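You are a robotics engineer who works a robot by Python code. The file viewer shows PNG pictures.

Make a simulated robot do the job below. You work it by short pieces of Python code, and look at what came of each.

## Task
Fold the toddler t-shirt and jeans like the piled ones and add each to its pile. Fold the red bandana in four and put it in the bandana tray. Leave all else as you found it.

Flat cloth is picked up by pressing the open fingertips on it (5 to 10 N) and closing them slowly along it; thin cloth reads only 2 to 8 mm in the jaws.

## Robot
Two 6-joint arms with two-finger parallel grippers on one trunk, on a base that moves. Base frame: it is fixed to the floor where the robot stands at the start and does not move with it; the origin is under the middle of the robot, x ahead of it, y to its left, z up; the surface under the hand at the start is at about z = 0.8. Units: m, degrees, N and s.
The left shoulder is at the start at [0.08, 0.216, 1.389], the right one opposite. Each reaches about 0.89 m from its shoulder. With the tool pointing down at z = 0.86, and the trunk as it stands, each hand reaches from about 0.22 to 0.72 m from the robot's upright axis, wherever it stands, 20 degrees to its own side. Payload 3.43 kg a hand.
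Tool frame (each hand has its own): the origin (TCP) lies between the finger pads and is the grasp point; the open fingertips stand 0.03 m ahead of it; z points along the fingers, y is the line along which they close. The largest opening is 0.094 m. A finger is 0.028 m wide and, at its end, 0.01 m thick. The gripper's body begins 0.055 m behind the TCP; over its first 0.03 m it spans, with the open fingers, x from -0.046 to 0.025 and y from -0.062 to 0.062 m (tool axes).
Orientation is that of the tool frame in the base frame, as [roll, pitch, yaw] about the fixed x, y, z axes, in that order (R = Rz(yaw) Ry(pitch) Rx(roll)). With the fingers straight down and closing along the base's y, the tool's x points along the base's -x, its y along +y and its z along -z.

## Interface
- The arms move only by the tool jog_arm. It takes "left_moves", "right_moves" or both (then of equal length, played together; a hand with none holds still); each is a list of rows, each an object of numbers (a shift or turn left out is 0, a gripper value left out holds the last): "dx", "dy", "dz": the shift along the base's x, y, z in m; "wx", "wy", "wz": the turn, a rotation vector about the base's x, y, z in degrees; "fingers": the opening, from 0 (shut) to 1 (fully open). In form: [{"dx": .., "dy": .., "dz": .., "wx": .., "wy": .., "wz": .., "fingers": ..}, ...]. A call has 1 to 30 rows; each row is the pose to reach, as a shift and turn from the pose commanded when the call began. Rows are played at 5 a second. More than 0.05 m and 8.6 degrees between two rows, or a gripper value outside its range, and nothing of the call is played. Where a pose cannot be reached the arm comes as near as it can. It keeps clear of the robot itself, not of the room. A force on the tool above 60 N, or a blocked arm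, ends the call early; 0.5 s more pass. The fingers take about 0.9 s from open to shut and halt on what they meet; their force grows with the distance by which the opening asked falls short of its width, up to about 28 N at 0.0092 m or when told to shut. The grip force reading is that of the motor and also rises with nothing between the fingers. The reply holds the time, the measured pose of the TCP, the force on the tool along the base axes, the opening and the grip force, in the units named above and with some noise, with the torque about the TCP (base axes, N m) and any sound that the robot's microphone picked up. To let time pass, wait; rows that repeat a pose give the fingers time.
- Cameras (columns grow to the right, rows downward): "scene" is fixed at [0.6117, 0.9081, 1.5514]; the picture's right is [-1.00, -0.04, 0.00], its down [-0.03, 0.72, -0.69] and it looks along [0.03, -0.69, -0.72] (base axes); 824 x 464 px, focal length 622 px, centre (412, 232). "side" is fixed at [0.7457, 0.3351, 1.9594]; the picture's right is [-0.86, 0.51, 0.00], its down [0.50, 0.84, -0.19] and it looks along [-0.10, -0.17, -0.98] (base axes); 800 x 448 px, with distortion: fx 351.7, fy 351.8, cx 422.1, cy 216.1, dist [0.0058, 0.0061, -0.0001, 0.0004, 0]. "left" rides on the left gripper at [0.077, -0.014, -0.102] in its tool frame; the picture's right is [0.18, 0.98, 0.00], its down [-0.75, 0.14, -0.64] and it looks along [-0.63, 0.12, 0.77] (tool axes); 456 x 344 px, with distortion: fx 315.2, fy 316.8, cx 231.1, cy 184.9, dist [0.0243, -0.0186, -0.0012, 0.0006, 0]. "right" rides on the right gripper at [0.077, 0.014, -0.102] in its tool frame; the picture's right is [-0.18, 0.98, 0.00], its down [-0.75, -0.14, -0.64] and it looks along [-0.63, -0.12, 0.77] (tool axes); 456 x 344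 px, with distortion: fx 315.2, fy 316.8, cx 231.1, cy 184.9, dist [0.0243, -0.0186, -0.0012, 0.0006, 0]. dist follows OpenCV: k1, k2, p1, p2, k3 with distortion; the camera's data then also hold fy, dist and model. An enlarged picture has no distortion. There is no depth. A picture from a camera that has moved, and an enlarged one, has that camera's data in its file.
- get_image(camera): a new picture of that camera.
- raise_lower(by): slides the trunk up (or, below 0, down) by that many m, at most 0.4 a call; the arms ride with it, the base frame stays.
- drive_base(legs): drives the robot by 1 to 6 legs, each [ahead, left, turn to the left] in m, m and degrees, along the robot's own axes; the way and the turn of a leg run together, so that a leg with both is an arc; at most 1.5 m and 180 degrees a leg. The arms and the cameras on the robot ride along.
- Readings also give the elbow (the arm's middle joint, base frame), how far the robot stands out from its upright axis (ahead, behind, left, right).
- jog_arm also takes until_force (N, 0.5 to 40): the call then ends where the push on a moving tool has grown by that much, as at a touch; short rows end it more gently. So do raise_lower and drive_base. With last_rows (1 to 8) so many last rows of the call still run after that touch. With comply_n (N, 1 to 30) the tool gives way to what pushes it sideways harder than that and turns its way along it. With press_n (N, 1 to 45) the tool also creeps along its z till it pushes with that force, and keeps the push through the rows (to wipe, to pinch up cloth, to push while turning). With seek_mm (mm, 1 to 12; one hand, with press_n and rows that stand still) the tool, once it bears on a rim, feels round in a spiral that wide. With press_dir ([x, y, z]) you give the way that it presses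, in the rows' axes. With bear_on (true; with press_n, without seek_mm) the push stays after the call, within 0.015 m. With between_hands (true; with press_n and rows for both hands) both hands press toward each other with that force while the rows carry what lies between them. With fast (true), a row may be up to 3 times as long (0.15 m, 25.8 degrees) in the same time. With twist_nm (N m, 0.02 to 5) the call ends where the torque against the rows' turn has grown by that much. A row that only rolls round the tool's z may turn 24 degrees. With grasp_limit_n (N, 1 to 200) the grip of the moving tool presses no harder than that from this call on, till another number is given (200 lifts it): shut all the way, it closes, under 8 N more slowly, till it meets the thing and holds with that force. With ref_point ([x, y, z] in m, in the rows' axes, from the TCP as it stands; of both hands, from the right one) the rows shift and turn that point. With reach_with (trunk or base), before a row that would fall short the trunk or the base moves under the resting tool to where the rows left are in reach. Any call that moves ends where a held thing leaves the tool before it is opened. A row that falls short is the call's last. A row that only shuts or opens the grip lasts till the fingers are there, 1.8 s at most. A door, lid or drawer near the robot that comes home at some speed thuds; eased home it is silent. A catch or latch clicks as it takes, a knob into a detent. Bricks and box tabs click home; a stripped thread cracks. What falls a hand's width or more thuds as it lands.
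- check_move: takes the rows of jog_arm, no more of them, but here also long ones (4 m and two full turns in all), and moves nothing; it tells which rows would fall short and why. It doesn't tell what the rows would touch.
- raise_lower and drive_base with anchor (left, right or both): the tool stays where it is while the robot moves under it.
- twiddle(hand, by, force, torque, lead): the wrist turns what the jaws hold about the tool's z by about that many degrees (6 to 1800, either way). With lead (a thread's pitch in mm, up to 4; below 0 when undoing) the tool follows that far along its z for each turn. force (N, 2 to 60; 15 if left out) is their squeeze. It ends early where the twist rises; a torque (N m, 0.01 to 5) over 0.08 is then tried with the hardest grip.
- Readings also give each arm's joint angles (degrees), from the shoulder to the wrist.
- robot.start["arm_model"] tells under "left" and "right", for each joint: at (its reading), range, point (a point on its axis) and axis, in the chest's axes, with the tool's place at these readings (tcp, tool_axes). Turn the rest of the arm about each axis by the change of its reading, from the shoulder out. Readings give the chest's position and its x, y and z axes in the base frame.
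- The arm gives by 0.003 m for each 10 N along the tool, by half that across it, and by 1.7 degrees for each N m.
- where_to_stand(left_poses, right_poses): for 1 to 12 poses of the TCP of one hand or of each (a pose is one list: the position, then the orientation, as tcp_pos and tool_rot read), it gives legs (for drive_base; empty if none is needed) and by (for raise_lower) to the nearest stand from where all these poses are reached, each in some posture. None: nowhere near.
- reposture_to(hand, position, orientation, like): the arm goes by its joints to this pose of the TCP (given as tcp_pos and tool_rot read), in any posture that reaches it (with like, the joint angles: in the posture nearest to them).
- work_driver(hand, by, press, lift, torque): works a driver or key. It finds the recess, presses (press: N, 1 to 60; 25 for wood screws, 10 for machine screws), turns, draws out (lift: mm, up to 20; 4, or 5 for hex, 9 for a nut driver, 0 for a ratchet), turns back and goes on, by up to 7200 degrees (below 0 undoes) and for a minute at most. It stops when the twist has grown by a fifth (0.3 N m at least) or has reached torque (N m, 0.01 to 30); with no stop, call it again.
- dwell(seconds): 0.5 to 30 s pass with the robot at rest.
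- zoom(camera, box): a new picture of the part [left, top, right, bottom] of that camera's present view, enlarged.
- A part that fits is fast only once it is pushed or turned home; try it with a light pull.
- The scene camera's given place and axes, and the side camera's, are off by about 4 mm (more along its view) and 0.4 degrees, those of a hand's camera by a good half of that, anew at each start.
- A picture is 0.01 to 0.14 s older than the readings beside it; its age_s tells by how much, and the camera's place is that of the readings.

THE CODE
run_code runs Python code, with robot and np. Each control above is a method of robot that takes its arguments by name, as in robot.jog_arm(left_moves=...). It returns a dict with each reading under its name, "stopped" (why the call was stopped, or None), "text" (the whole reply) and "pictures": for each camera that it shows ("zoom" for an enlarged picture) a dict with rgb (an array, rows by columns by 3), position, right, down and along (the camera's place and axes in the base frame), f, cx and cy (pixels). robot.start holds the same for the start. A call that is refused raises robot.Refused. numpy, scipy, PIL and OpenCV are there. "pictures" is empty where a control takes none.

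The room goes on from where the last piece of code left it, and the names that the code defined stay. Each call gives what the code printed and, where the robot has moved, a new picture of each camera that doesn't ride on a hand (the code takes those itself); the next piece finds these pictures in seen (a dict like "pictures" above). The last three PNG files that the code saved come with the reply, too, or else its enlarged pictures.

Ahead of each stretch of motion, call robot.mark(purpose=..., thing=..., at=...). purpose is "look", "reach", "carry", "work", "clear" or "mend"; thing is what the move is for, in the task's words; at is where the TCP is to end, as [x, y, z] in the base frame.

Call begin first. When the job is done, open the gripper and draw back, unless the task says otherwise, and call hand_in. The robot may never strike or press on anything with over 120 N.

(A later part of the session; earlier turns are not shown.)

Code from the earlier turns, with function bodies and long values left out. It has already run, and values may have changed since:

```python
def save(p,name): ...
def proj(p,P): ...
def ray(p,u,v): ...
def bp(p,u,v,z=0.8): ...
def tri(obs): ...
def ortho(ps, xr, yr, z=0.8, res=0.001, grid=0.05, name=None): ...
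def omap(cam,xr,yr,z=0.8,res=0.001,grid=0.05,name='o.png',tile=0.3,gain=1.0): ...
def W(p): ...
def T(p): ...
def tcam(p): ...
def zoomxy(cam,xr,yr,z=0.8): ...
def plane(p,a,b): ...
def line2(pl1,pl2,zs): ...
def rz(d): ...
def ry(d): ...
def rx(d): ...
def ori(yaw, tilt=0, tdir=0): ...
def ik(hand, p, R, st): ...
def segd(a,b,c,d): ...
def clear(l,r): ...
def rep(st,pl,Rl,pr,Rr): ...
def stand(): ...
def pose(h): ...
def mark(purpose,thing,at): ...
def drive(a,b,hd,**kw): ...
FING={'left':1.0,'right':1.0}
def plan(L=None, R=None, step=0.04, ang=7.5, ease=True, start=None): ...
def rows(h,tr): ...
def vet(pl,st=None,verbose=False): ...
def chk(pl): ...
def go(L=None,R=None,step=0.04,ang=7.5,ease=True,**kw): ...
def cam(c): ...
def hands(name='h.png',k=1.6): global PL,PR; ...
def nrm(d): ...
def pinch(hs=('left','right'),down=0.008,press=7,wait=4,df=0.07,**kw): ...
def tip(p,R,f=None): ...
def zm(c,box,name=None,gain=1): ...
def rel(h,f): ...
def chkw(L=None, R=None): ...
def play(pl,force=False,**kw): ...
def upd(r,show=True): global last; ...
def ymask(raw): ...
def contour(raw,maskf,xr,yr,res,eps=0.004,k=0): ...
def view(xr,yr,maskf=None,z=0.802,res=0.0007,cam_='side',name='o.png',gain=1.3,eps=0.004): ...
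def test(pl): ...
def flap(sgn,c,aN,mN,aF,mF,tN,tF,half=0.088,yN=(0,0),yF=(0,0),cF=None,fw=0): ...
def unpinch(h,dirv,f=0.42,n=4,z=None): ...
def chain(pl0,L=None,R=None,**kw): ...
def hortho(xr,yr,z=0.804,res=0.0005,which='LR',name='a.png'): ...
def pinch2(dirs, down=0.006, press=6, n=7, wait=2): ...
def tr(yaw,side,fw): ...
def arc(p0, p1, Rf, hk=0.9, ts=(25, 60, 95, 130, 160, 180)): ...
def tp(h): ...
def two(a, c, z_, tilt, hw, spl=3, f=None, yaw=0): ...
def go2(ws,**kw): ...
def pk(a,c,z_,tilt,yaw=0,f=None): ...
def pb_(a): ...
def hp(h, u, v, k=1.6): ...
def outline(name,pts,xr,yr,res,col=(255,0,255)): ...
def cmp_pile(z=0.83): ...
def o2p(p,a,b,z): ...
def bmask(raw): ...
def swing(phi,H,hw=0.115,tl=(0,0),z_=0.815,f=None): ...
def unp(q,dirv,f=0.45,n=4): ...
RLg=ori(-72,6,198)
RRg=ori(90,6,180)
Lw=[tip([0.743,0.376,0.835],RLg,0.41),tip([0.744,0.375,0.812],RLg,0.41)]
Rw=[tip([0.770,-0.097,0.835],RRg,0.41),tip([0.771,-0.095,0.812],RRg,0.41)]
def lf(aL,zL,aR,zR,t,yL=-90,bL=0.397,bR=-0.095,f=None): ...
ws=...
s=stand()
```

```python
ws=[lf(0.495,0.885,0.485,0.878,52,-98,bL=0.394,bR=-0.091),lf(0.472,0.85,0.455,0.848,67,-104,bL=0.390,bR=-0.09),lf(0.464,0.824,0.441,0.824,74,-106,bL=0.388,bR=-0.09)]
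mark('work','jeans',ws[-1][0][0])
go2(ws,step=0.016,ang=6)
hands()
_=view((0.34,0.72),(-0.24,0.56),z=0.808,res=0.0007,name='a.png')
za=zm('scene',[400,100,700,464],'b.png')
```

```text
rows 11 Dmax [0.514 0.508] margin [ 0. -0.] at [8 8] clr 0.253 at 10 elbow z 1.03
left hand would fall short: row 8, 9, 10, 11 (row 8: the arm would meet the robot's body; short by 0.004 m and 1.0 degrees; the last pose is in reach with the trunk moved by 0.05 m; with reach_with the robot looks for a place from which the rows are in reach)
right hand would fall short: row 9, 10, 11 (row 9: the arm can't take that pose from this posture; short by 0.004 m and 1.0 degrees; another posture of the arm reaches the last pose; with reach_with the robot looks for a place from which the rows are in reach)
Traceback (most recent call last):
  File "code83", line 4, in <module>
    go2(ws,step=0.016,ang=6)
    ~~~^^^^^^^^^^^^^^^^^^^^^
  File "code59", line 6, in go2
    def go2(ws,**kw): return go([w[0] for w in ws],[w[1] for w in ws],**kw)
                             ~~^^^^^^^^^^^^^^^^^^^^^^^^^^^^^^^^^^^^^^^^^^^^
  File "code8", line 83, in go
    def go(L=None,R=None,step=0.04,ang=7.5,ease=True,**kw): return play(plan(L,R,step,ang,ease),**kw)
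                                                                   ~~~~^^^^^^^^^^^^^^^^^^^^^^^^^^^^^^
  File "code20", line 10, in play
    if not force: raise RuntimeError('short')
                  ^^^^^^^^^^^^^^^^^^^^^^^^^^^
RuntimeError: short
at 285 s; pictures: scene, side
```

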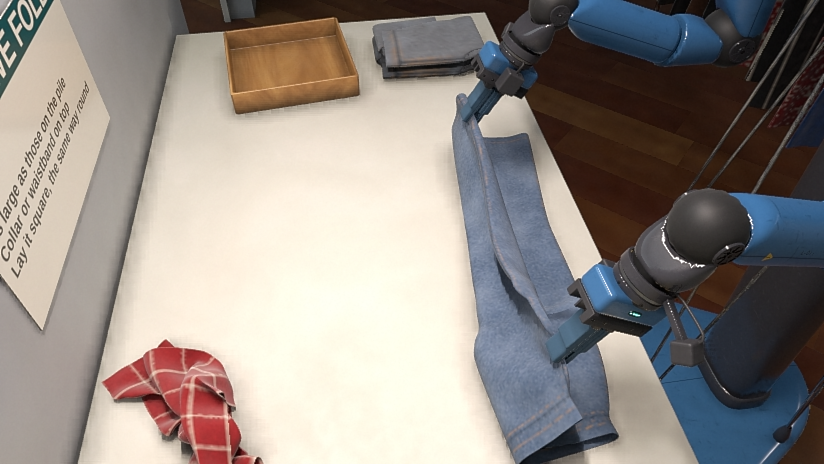

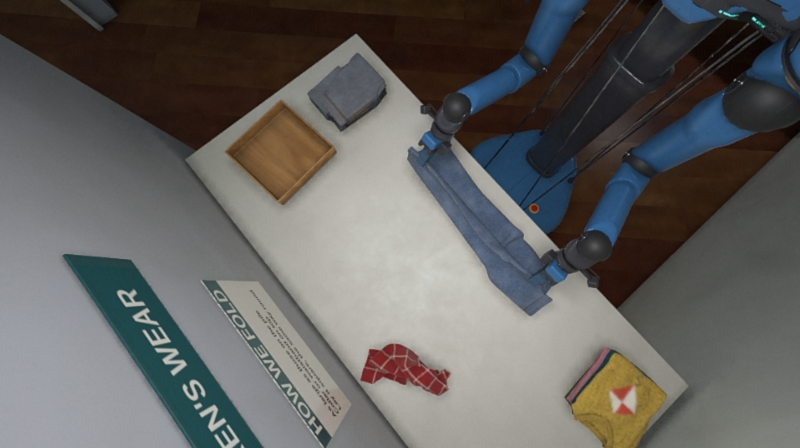

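```python
for st in [stand(),(-0.03,0.133,0,1.389)]:
    for t in (55,60,65,70):
        w=lf(0.464,0.824,0.441,0.824,t,-100,bL=0.388,bR=-0.09);rep(st,w[0][0],w[0][1],w[1][0],w[1][1])
```

```text
L [  15.  -30.  109.   28.  -27. -134.] D0.456 R [  3. -35. 111.   8. -21. -99.] D0.447 clr 0.267 
L [  16.  -31.  106.   42.  -21. -149.] D0.469 R [   4.  -35.  108.   14.  -13. -106.] D0.461 clr 0.261 
L [  17.  -31.  103.   66.  -17. -172.] D0.484 R [   4.  -35.  104.   43.   -5. -135.] D0.477 clr 0.257 BAD
L [ 18. -31.  99.  94. -17. 159.] D0.500 R [  4. -35. 100. 139.  -6. 129.] D0.494 clr 0.254 
L [  10.  -19.  102.   17.  -29. -121.] D0.486 R [  2. -23. 105.   4. -27. -95.] D0.474 clr 0.297 
L [  11.  -20.  100.   25.  -22. -129.] D0.496 R [  2. -24. 102.   6. -18. -97.] D0.485 clr 0.295 
L [  11.  -21.   97.   42.  -15. -146.] D0.509 R [   2.  -25.   99.   13.  -10. -104.] D0.499 clr 0.293 
L [ 12. -21.  93.  77. -11. 179.] D0.523 R [   2.  -25.   95.   72.   -2. -163.] D0.514 clr 0.292 BAD
at 285 s; pictures: none, as the robot has not moved
```

```python
ws=[lf(0.495,0.885,0.485,0.878,46,-96,bL=0.394,bR=-0.091),lf(0.472,0.85,0.455,0.848,55,-100,bL=0.390,bR=-0.09),lf(0.464,0.824,0.441,0.824,59,-101,bL=0.388,bR=-0.09)]
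mark('work','jeans',ws[-1][0][0])
go2(ws,step=0.016,ang=6)
hands()
_=view((0.34,0.72),(-0.24,0.56),z=0.808,res=0.0007,name='a.png')
za=zm('scene',[400,100,700,464],'b.png')
```

```text
rows 10 Dmax [0.467 0.458] margin [24. 24.] at [2 2] clr 0.262 at 9 elbow z 1.03
t 287.9 stop: None | stand [0.046 0.133 0.1   1.389]
   l [0.4387 0.3878 0.8392] F [-1.6 -0.5  0.7] gap 0.0028 gf 27.7
   r [ 0.4162 -0.0903  0.8394] F [ 3.4 -2.5  1.2] gap 0.0077 gf 8.3
at 288 s; pictures: scene, side, h.png, a.png, b.png
```

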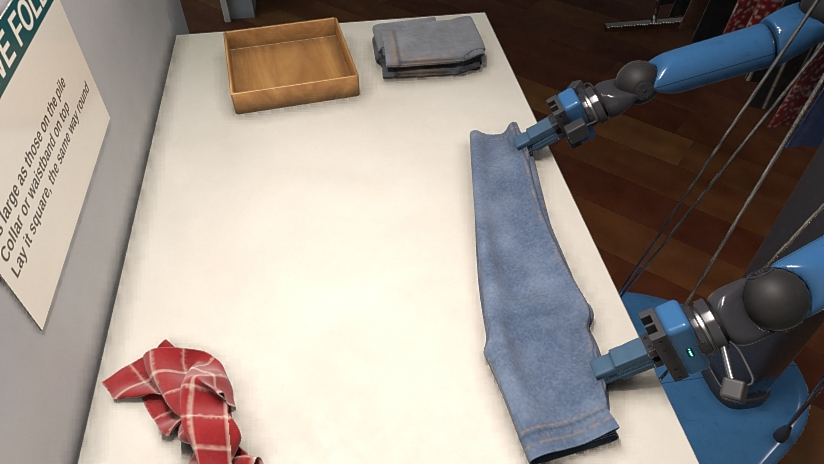

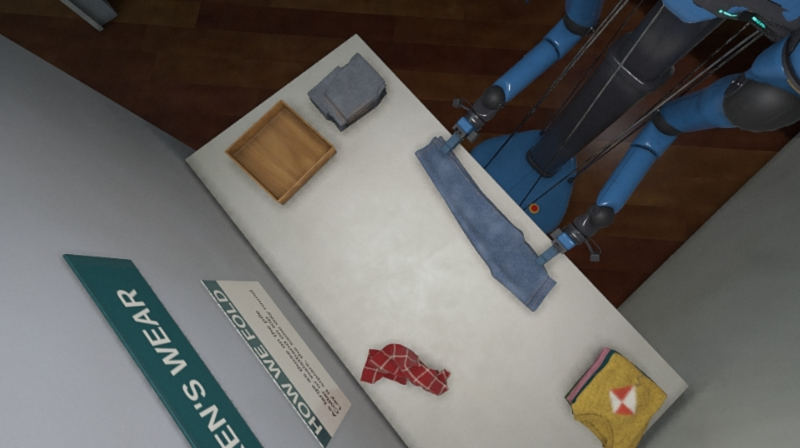

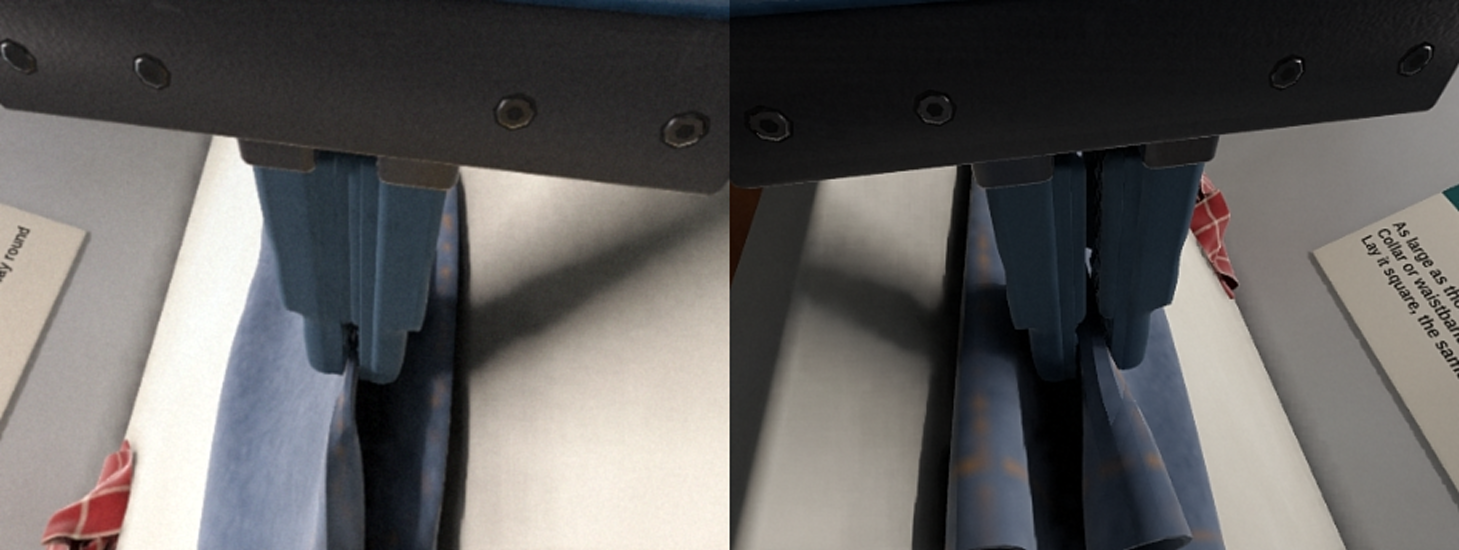

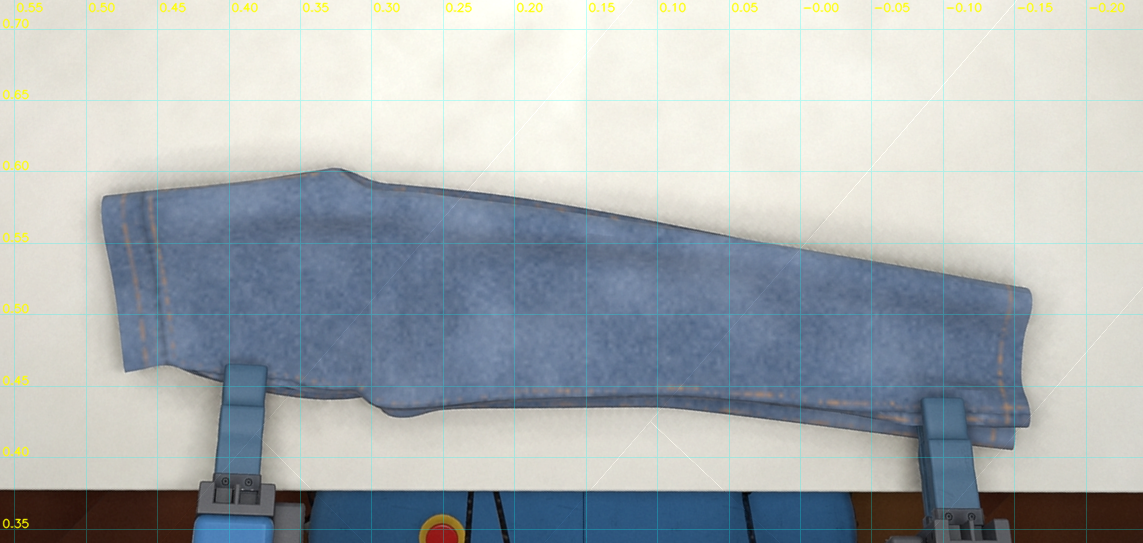

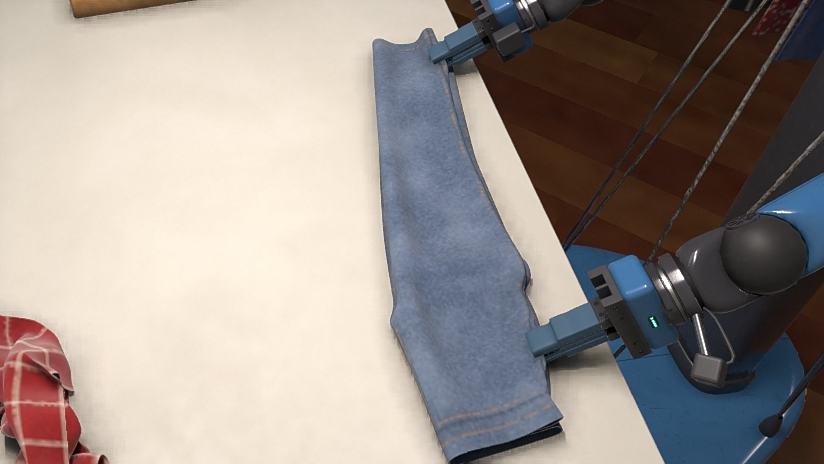

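```python
ws=[lf(0.463,0.824,0.44,0.824,58,-101,bL=0.388,bR=-0.09,f=0.14),lf(0.461,0.828,0.438,0.828,57,-101,bL=0.388,bR=-0.09,f=0.24),lf(0.459,0.829,0.435,0.829,56,-101,bL=0.388,bR=-0.09,f=0.26)]
pl0={'left':[w[0] for w in ws],'right':[w[1] for w in ws]}
w1=lf(0.432,0.832,0.408,0.83,50,-101,bL=0.388,bR=-0.09,f=0.26);w2=lf(0.425,0.865,0.402,0.862,40,-95,bL=0.395,bR=-0.10,f=0.3)
pl=chain(pl0,[w1[0],w2[0],tip([0.45,0.48,0.885],ori(-70,20,0),0.4),tip([0.47,0.56,0.885],ori(-50,10,0),0.45)],
             [w1[1],w2[1],tip([0.435,-0.17,0.87],ori(45,15,0),0.4),tip([0.462,-0.225,0.86],ori(0,8,90),0.45)],step=[0.012,0.02,0.04,0.04])
mark('reach','jeans',[0.462,-0.14,0.89])
play(pl)
drive(0.045,0.22,0)
hands()
_=view((0.34,0.72),(-0.24,0.56),bmask,z=0.808,res=0.0007,name='a.png')
```

```text
rows 22 Dmax [0.463 0.481] margin [11.  4.] at [21 21] clr 0.241 at 9 elbow z 1.02
left hand would fall short: row 4, 5, 6, 7, 8, 9, 10, 11, 12, 13, 14, 15, 16, 17, 18, 19, 20, 21, 22 (row 4: the arm would meet the robot's body; short by 0.005 m and 1.0 degrees; another posture of the arm reaches the last pose; with reach_with the robot looks for a place from which the rows are in reach)
Traceback (most recent call last):
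  File "code86", line 8, in <module>
    play(pl)
    ~~~~^^^^
  File "code20", line 10, in play
    if not force: raise RuntimeError('short')
                  ^^^^^^^^^^^^^^^^^^^^^^^^^^^
RuntimeError: short
at 288 s; pictures: scene, side
```

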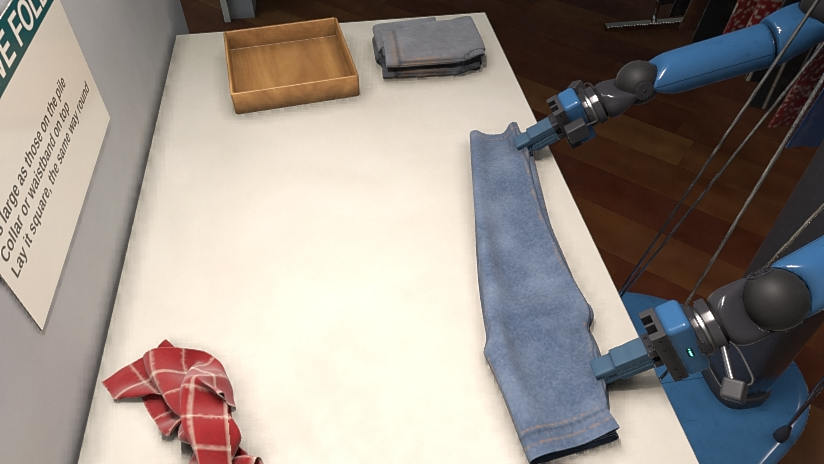

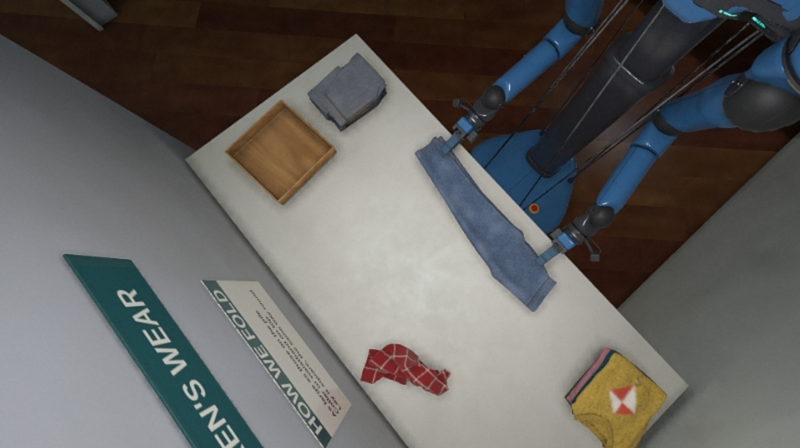

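```python
import inspect
print(stand(), tp('left'), tp('right'), FING)
```

```text
(np.float64(0.04632008194963544), np.float64(0.13296052048701923), np.float64(0.09999999999999964), np.float64(1.3889)) [0.46436168 0.38785172 0.82364306] [ 0.4418813  -0.09043683  0.82394907] {'left': 0.0, 'right': 0.0}
at 288 s; pictures: none, as the robot has not moved
```

```python
from PIL import Image
s=robot.get_image(camera='scene')['pictures']['scene']; sd=robot.get_image(camera='side')['pictures']['side']
Image.fromarray(s['rgb']).resize((1648,928),Image.LANCZOS).save('s.png')
Image.fromarray(sd['rgb']).resize((1600,896),Image.LANCZOS).save('sd.png')
hands()
```

```text
at 288 s; pictures: s.png, sd.png, h.png
```

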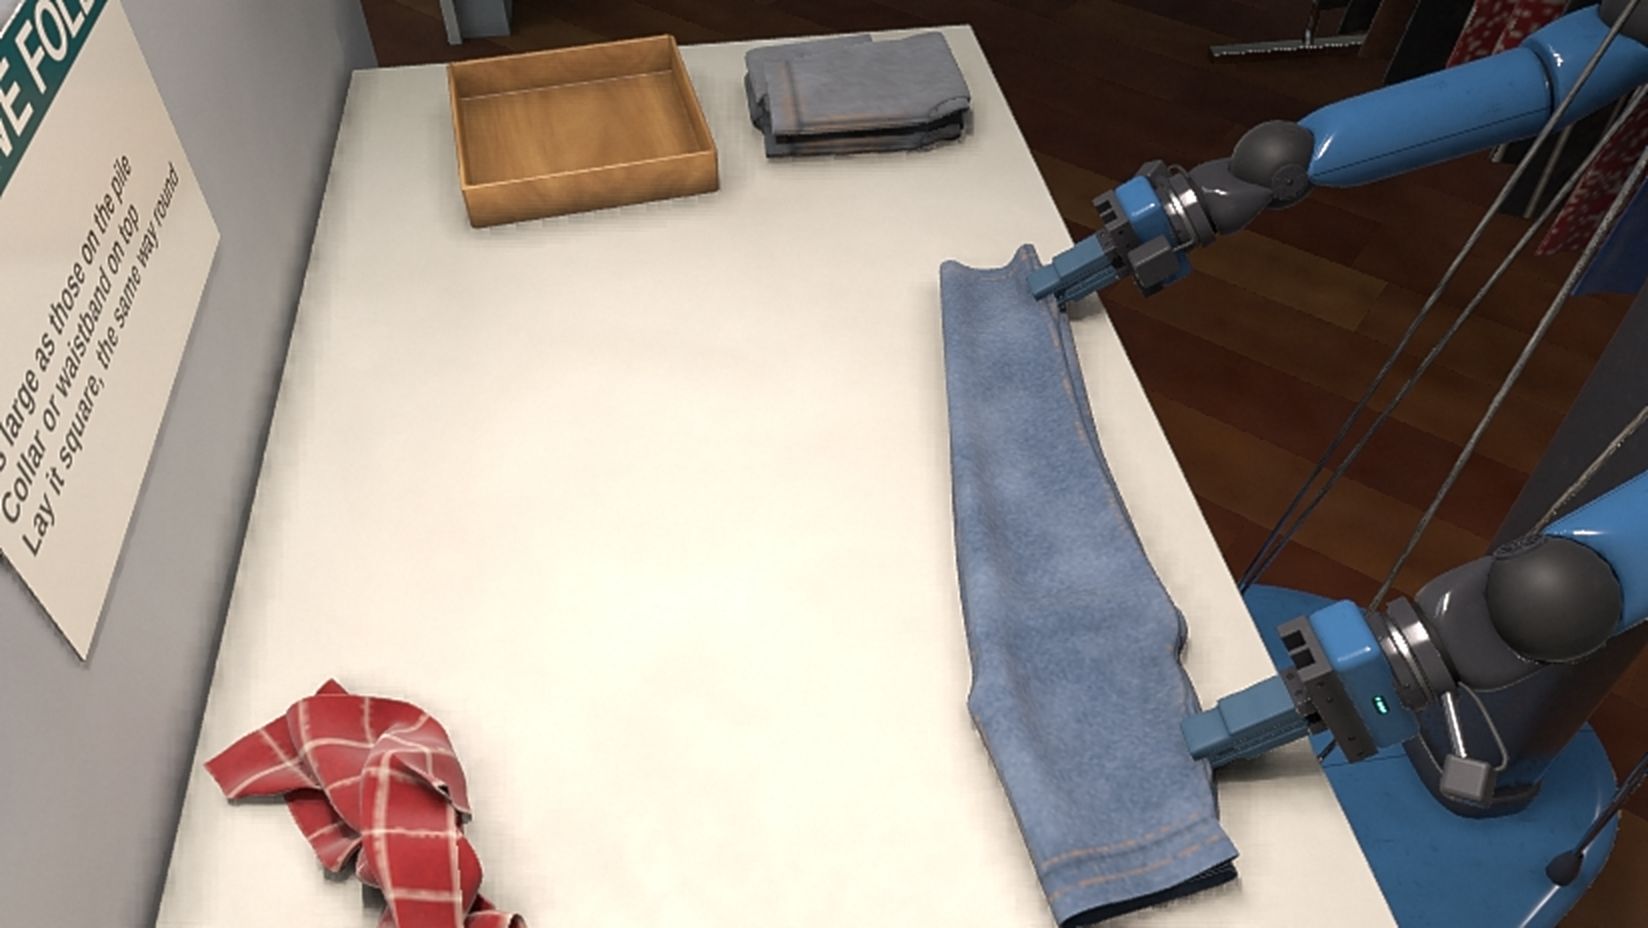

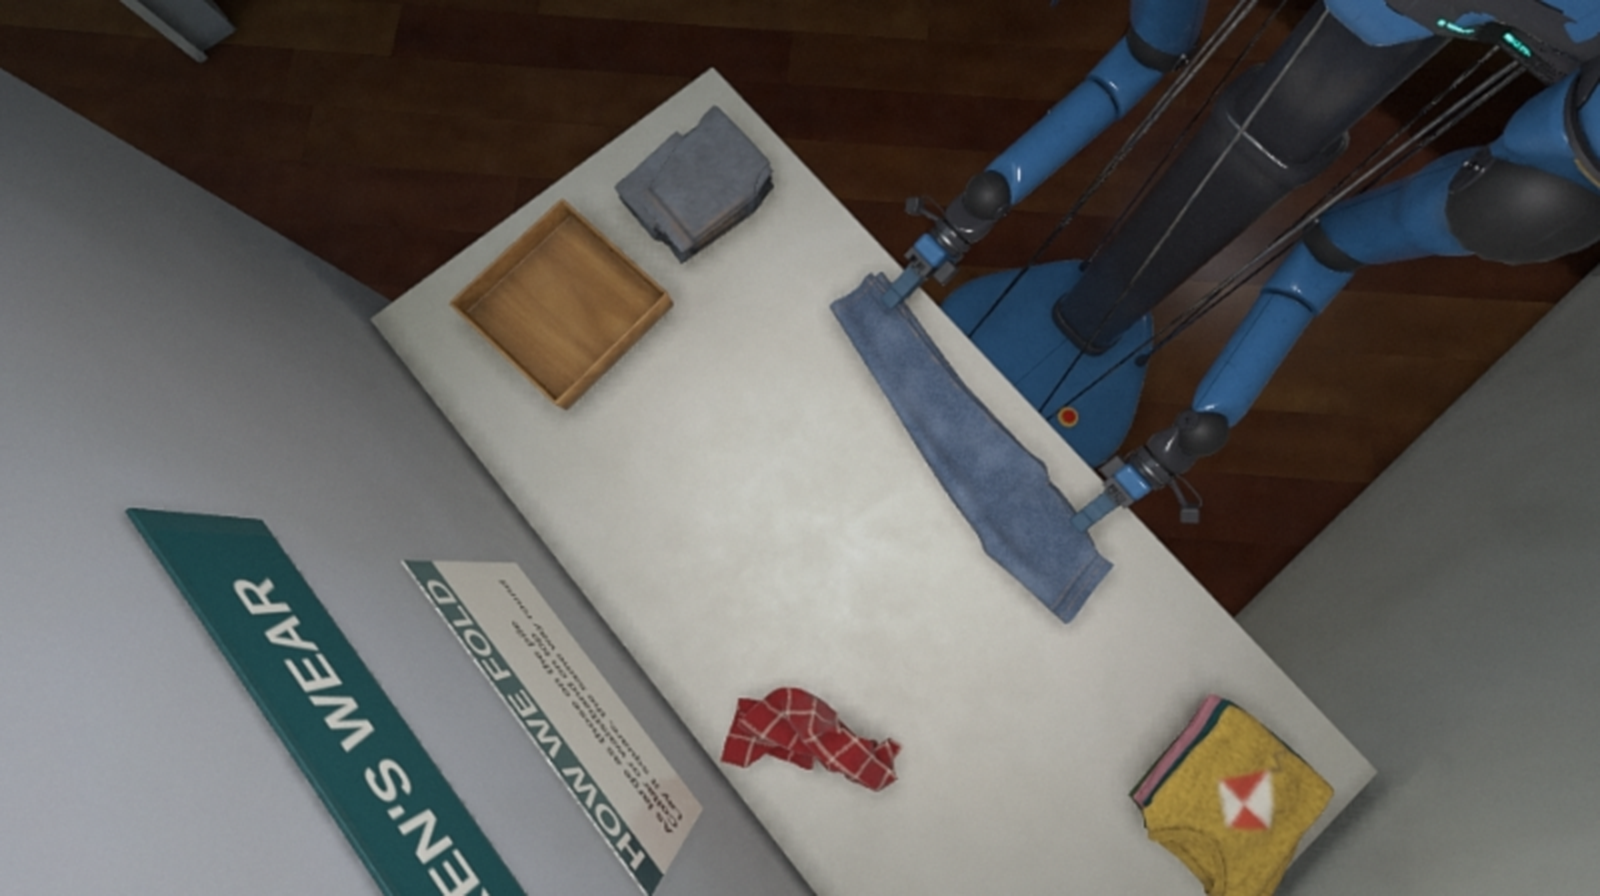

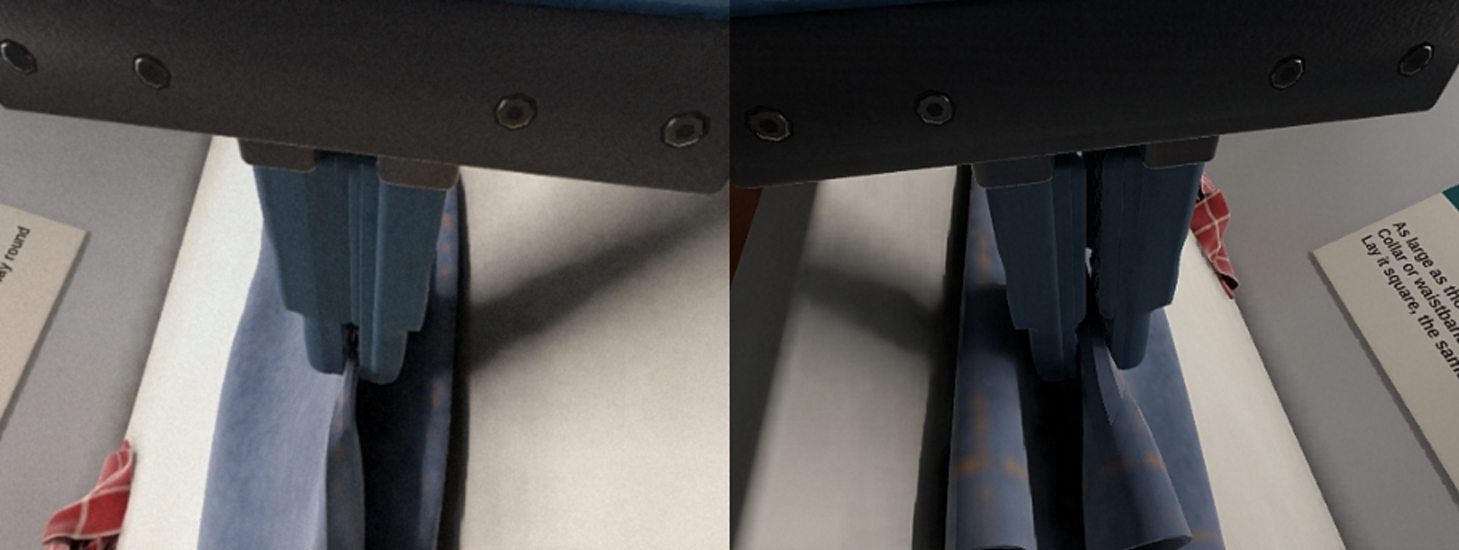

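```python
mark('clear','jeans',[0.394,0.388,0.845])
ws=[lf(0.464,0.826,0.441,0.826,58,-101,bL=0.388,bR=-0.09,f=0.14),
    lf(0.464,0.829,0.441,0.829,56.5,-101,bL=0.388,bR=-0.09,f=0.25)]
go2(ws,ang=1.2,ease=False)
drive(0.0,0.133,0)
hands()
raw=view((0.36,0.68),(-0.25,0.56),bmask,z=0.806,cam_='side')
```

```text
rows 3 Dmax [0.462 0.454] margin [29. 31.] at [0 1] clr 0.263 at 0 elbow z 1.06
t 289.0 stop: None | stand [0.046 0.133 0.1   1.389]
   l [0.4393 0.3887 0.8462] F [-1.7 -0.2  0.3] gap 0.0238 gf 0.1
   r [ 0.4158 -0.0903  0.8453] F [ 2.7 -2.5 -0.2] gap 0.0238 gf 0.1
t 290.5 stop: None | stand [-0.005  0.133 -0.1    1.389]
   l [0.3899 0.3878 0.8469] F [-0.8 -0.2  1. ] gap 0.0238 gf 0.0
   r [ 0.3664 -0.0908  0.8464] F [ 4.1 -1.6  0.1] gap 0.0238 gf 0.2
[[0.579, 0.49], [0.464, 0.475], [0.467, 0.445], [0.446, 0.378], [0.442, 0.312], [0.428, 0.281], [0.439, 0.167], [0.434, 0.048], [0.428, 0.033], [0.427, -0.017], [0.421, -0.024], [0.407, -0.146], [0.421, -0.155], [0.506, -0.162], [0.52, -0.158], [0.577, 0.169], [0.592, 0.296], [0.602, 0.322], [0.584, 0.487]]
at 290 s; pictures: scene, side, h.png, o.png
```

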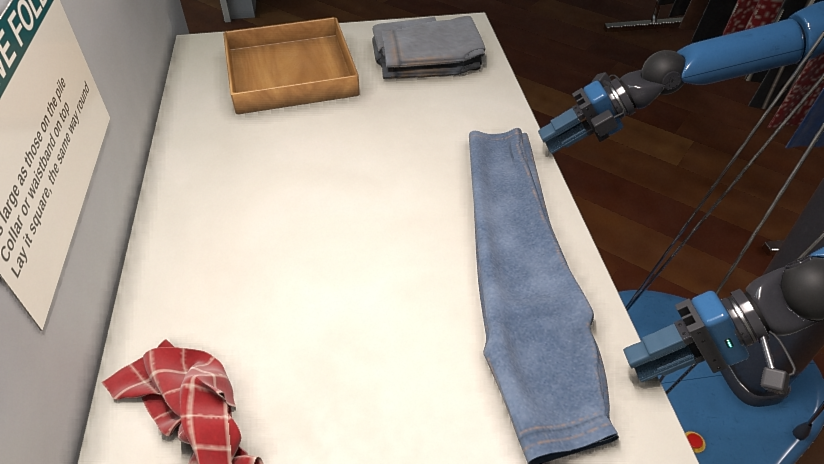

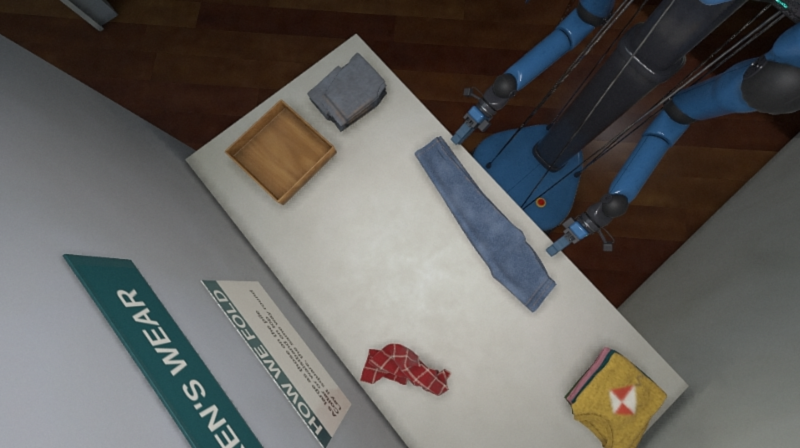

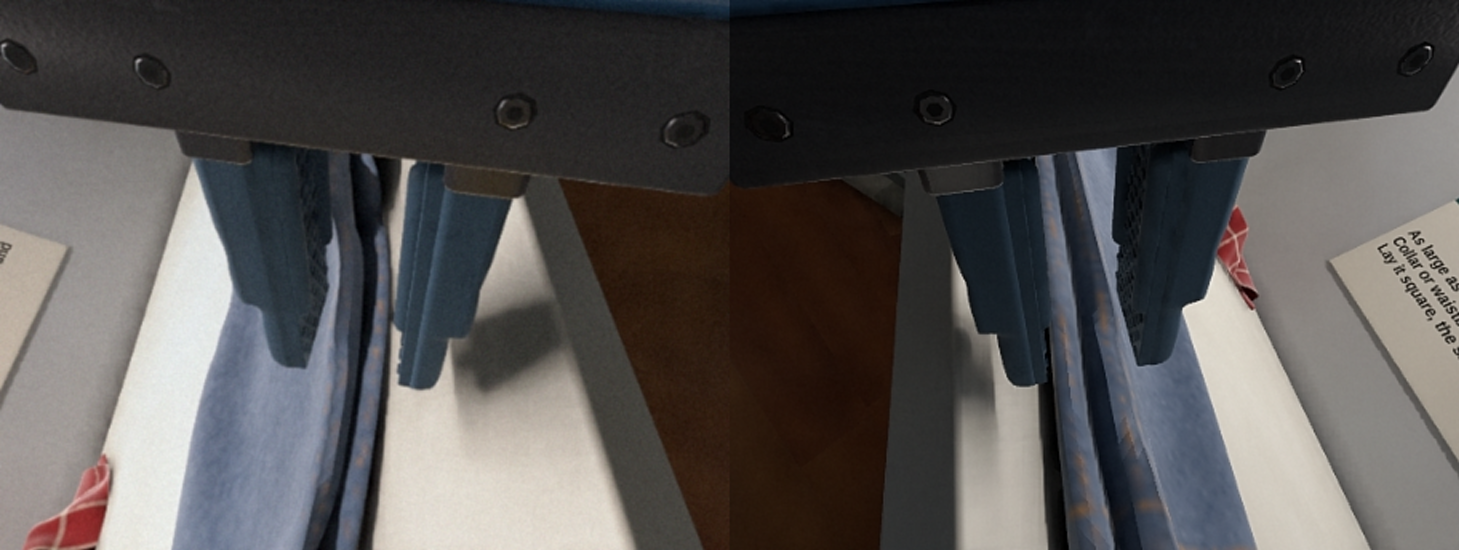

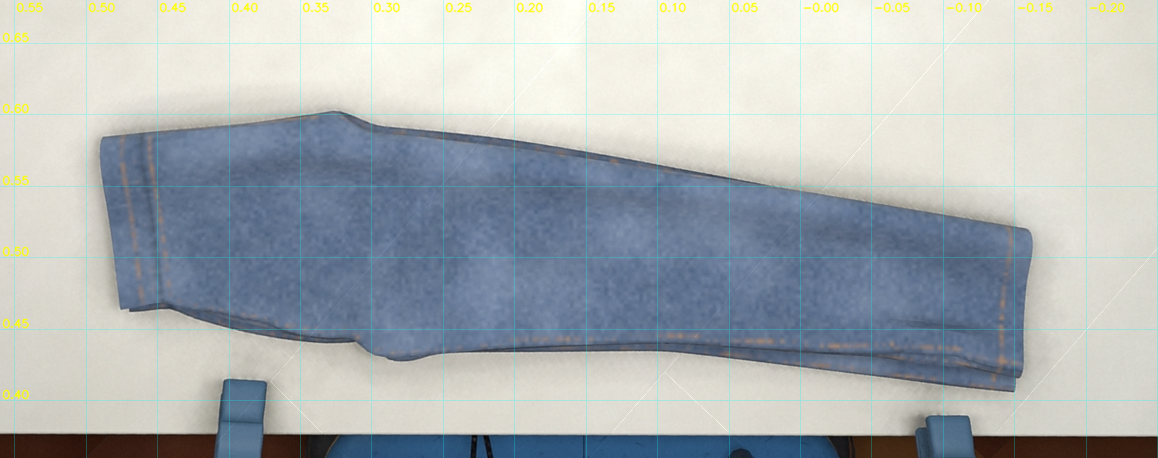

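```python
view((0.38,0.76),(-0.66,-0.33),None,z=0.838,res=0.0005,cam_='side',name='o.png')
zm('scene',(330,0,520,107),'z.png')
for st in [(-0.005,0.133,0,1.389),(0.05,0.05,0,1.389),(0.08,0.05,0,1.389),(0.08,0.08,0,1.389),(0.08,0.03,0,1.389)]:
    print(st)
    for Rr,pr in [(ori(90,10,0),(0.33+st[0]-0.05,st[1]-0.5,1.0))]:
        q=tip([0.466,-0.15,0.804],ori(0,8,90));rep(st,q[0],q[1],pr,Rr)
        q=tip([0.508,0.235,0.83],ori(0,60,-90));rep(st,q[0],q[1],pr,Rr)
```

```text
(-0.005, 0.133, 0, 1.389)
L [-54.  56.  12.  -5. -75.  55.] D0.748 R [  60.    4.  126.   10. -124. -144.] D0.378 clr 0.148 BAD
L [ 12.  17.  61.  58. -94. -17.] D0.625 R [  60.    4.  126.   10. -124. -144.] D0.378 clr 0.315 BAD
(0.05, 0.05, 0, 1.389)
L [-53.  38.  42.  -5. -87.  54.] D0.662 R [  60.    4.  126.   10. -124. -144.] D0.378 clr 0.159 BAD
L [  25.   12.   68.   55. -105.  -22.] D0.607 R [  60.    4.  126.   10. -124. -144.] D0.378 clr 0.315 BAD
(0.08, 0.05, 0, 1.389)
L [-56.  34.  50.  -5. -90.  56.] D0.647 R [  60.    4.  126.   10. -124. -144.] D0.378 clr 0.133 BAD
L [  26.    7.   74.   54. -108.  -22.] D0.588 R [  60.    4.  126.   10. -124. -144.] D0.378 clr 0.315 BAD
(0.08, 0.08, 0, 1.389)
L [-57.  41.  37.  -4. -85.  58.] D0.668 R [  60.    4.  126.   10. -124. -144.] D0.378 clr 0.128 BAD
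L [  22.    5.   77.   56. -105.  -19.] D0.580 R [  60.    4.  126.   10. -124. -144.] D0.378 clr 0.315 BAD
(0.08, 0.03, 0, 1.389)
L [-54.  30.  57.  -5. -93.  54.] D0.633 R [  60.    4.  126.   10. -124. -144.] D0.378 clr 0.138 BAD
L [  29.    9.   72.   53. -109.  -24.] D0.594 R [  60.    4.  126.   10. -124. -144.] D0.378 clr 0.315 BAD
at 290 s; pictures: o.png, z.png
```

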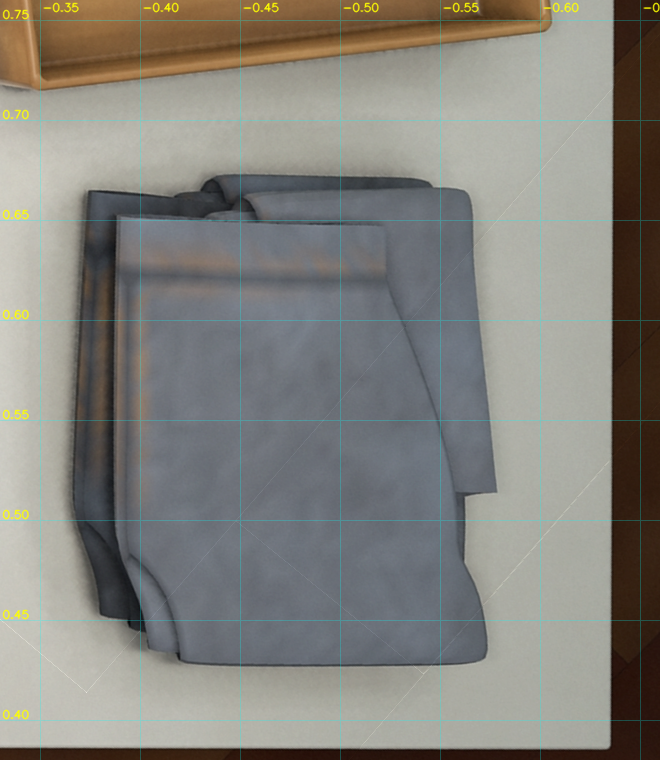

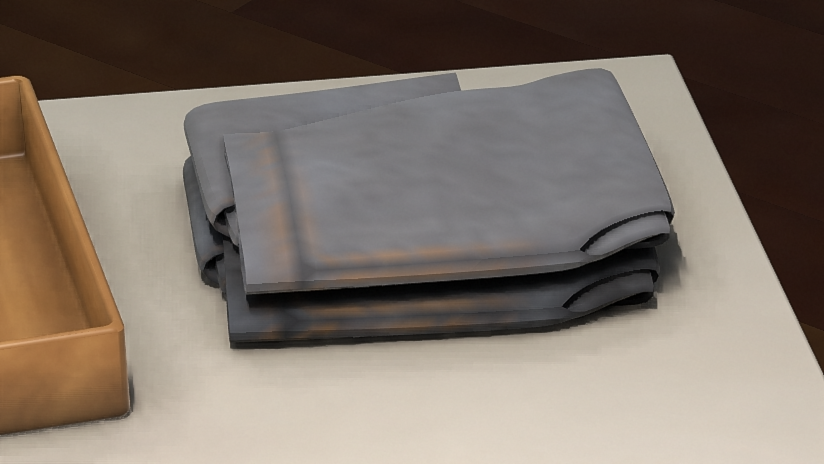

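```python
st0=stand();stn=(0.06,0.04,0,1.389);sh=np.array([st0[0]-stn[0],st0[1]-stn[1],0])
Rh=rz(-6)@ori(0,9,90)
pL,RL=pose('left');pR,RR=pose('right')
Lw=[(pL+[0.025,-0.02,0.05],ry(-48)@ori(-92),0.3),
    tip(np.array([0.47,0.10,0.93])+sh,ry(-18)@ori(-45),0.45),
    tip(np.array([0.466,-0.148,0.875])+sh,Rh,0.52)]
Rw=[(pR+[0.02,-0.03,0.05],ry(-48)@ori(85),0.3),
    tip(np.array([0.45,-0.39,0.93])+sh,ry(-22)@ori(45),0.45),
    tip(np.array([0.44,-0.43,0.95])+sh,ry(-5)@ori(10),0.5)]
pl=plan(Lw,Rw,step=0.045,ang=8)
vet(pl);print(test(pl))
q=tip([0.466,-0.148,0.802]+sh,Rh);chkw(L=[Lw[0],Lw[1],Lw[2],q],R=[Rw[0],Rw[1],Rw[2],Rw[2]])
```

```text
rows 18 Dmax [0.614 0.43 ] margin [ 3. -5.] at [13 17] clr 0.106 at 17 elbow z 1.02
(False, "right hand would fall short: row 4, 5, 6, 7, 8, 9, 10, 11, 12, 13, 14, 15, 16, 17, 18 (row 4: the arm would meet the robot's body; short by 0.02 m and 5.0 degrees; the last pose is in reach with the trunk moved by 0.05 m; with reach_with the robot looks for a place from which the rows are in reach)")
check: left hand would fall short: row 4 (row 4: the arm would meet the other arm; short by 0.009 m and 0.0 degrees; another posture of the arm reaches the last pose; with reach_with the robot looks for a place from which the rows are in reach)
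right hand would fall short: row 2, 3, 4 (row 2: the arm would meet the robot's body; short by 0.173 m and 44.0 degrees; the last pose is in reach with the trunk moved by 0.05 m; with reach_with the robot looks for a place from which the rows are in reach)
at 290 s; pictures: scene, side
```

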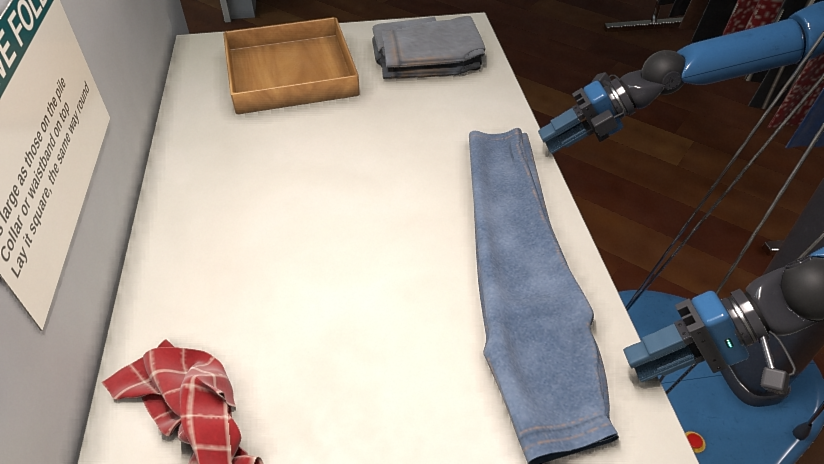

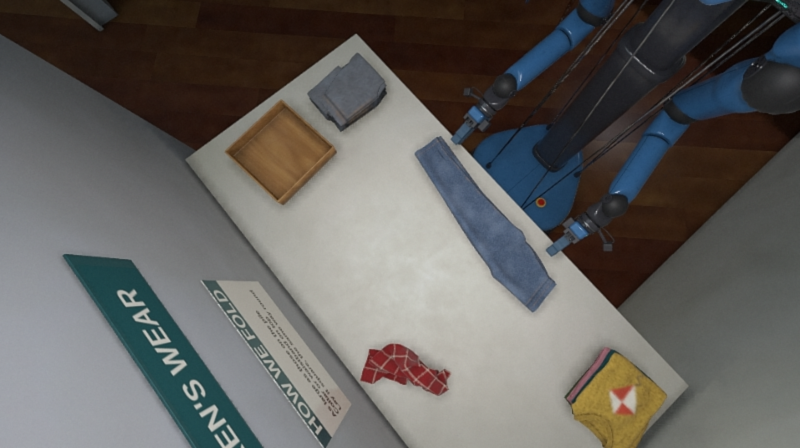

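```python
Rw=[(pR+[0.06,-0.02,0.05],ry(-50)@ori(85),0.3),
    tip(np.array([0.52,-0.36,0.92])+sh,ry(-25)@ori(45),0.45),
    tip(np.array([0.52,-0.44,0.93])+sh,ry(-10)@ori(15),0.5)]
Lw[0]=(pL+[0.045,-0.02,0.05],ry(-48)@ori(-92),0.3)
pl=plan(Lw,Rw,step=0.045,ang=8)
vet(pl);print(test(pl))
r=chkw(L=[Lw[0],Lw[1],Lw[2],q],R=[Rw[0],Rw[1],Rw[2],Rw[2]])
print([ (p+0.03*R[:,2]).round(3).tolist() for p,R,f in pl['right'][:6]])
```

```text
rows 18 Dmax [0.614 0.487] margin [3. 6.] at [13 17] clr 0.087 at 17 elbow z 1.02
(True, 'every row is in reach')
check: every row is in reach
[[0.409, -0.095, 0.843], [0.441, -0.104, 0.868], [0.451, -0.116, 0.881], [0.453, -0.132, 0.89], [0.455, -0.151, 0.897], [0.456, -0.173, 0.903]]
at 290 s; pictures: scene, side
```

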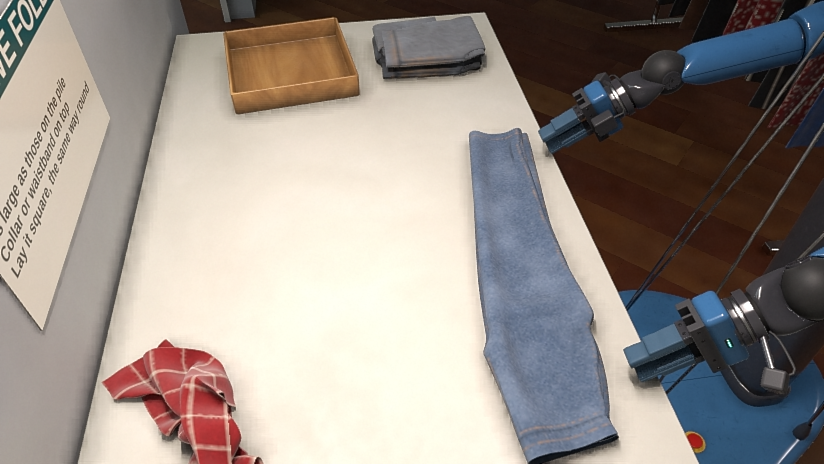

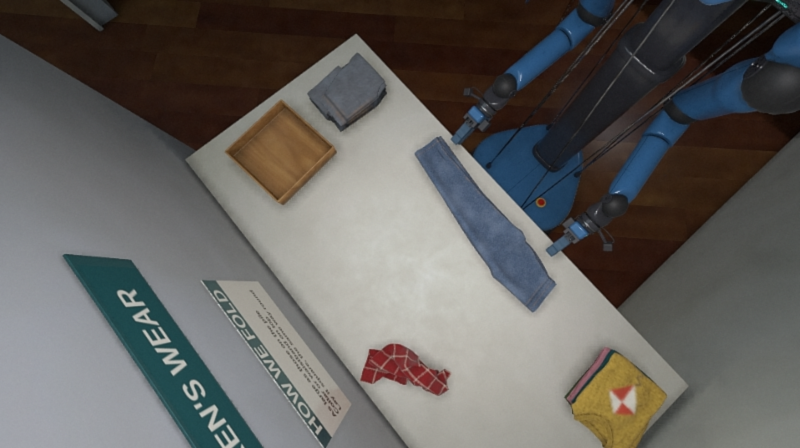

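```python
mark('reach','jeans hems',[0.466,-0.153,0.835])
play(pl)
drive(0.06,0.04,0)
hands()
hortho([(0.38,0.56)],[(-0.24,-0.04)],z=0.808,res=0.0003,which='L')
print(tp('left'))
```

```text
rows 18 Dmax [0.614 0.487] margin [3. 6.] at [13 17] clr 0.087 at 17 elbow z 1.02
t 294.6 stop: None | stand [-0.     0.133  0.1    1.389]
   l [ 0.4039 -0.0598  0.9039] F [ 1.  -0.3  0.6] gap 0.0484 gf 0.1
   r [ 0.4536 -0.347   0.9586] F [ 1.6 -1.   0.5] gap 0.0458 gf 0.1
t 296.4 stop: None | stand [0.062 0.037 0.2   1.389]
   l [ 0.4647 -0.1563  0.9028] F [-0.1 -1.4 -0.7] gap 0.0484 gf 0.0
   r [ 0.514  -0.4438  0.9573] F [ 0.4  0.  -0.3] gap 0.0458 gf 0.0
[ 0.46529796 -0.15165551  0.87316939]
at 296 s; pictures: scene, side, h.png, a.png
```

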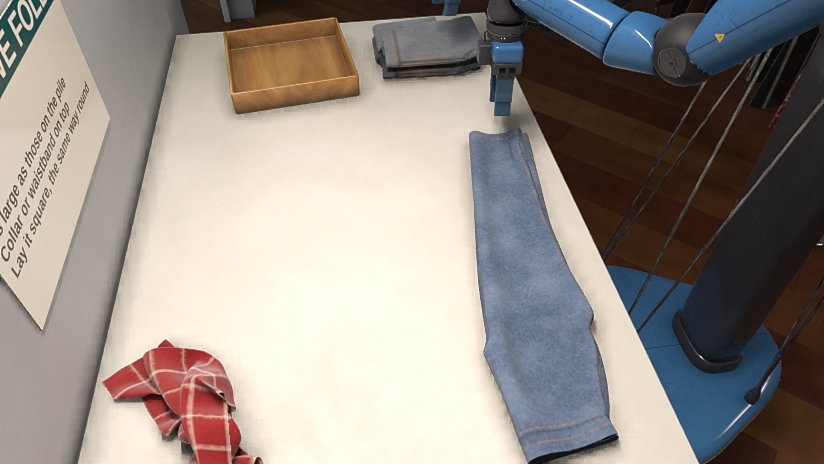

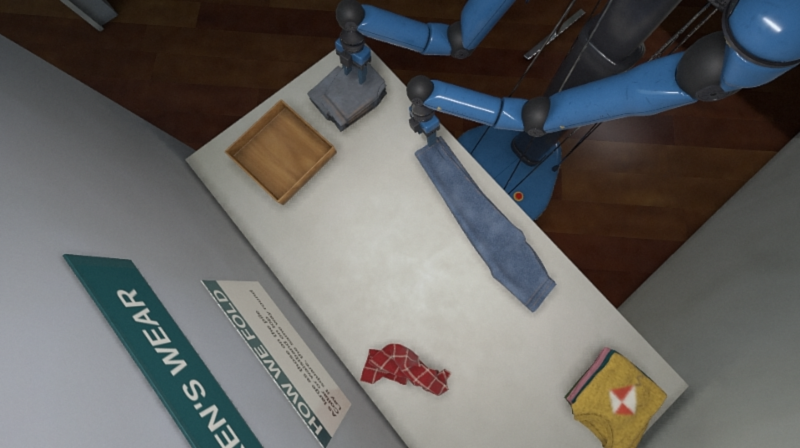

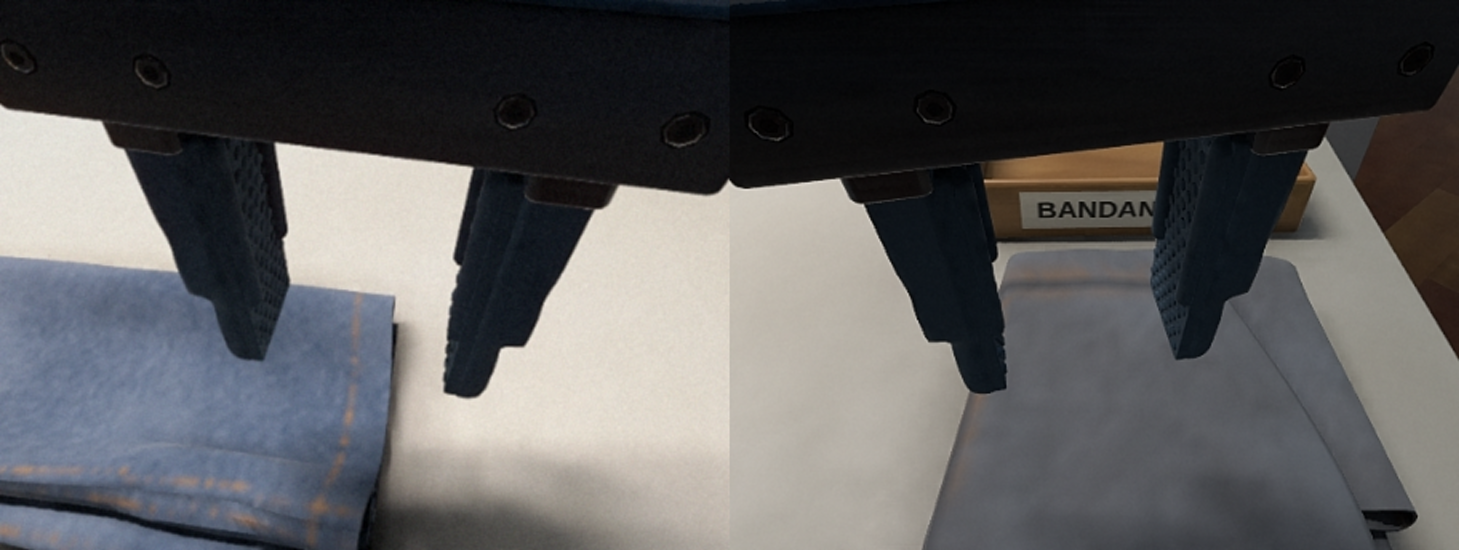

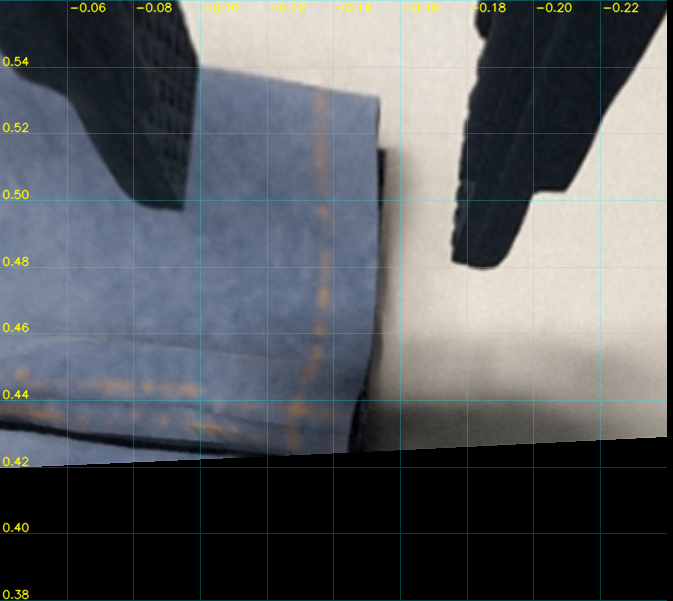

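```python
Rh=rz(-5)@ori(0,8,90)
mark('reach','jeans hems',[0.467,-0.128,0.835])
go(L=[tip([0.467,-0.1405,0.811],Rh,0.51)],step=0.03)
r=pinch2({'left':rz(-5)@np.array([0,1,0])},down=0.006,press=7,n=8)
hands()
print(tp('left'))
```

```text
rows 4 Dmax [0.636 0.487] margin [13.  6.] at [0 0] clr 0.089 at 0 elbow z 1.05
t 297.6 stop: None | stand [0.061 0.038 0.2   1.389]
   l [ 0.4658 -0.1442  0.8412] F [-0.2 -1.6  0.4] gap 0.0484 gf 0.0
   r [ 0.5134 -0.4427  0.9578] F [ 0.8  0.1 -0.1] gap 0.0458 gf 0.1
t 300.1 stop: None | stand [0.06  0.038 0.2   1.389]
   l [ 0.4682 -0.1232  0.8354] F [-1.2 -3.2  7.2] gap 0.0076 gf 3.3
   r [ 0.5127 -0.4425  0.9581] F [2.5 0.1 0.3] gap 0.0458 gf 0.0
[ 0.46879188 -0.11916761  0.80567829]
at 300 s; pictures: scene, side, h.png
```

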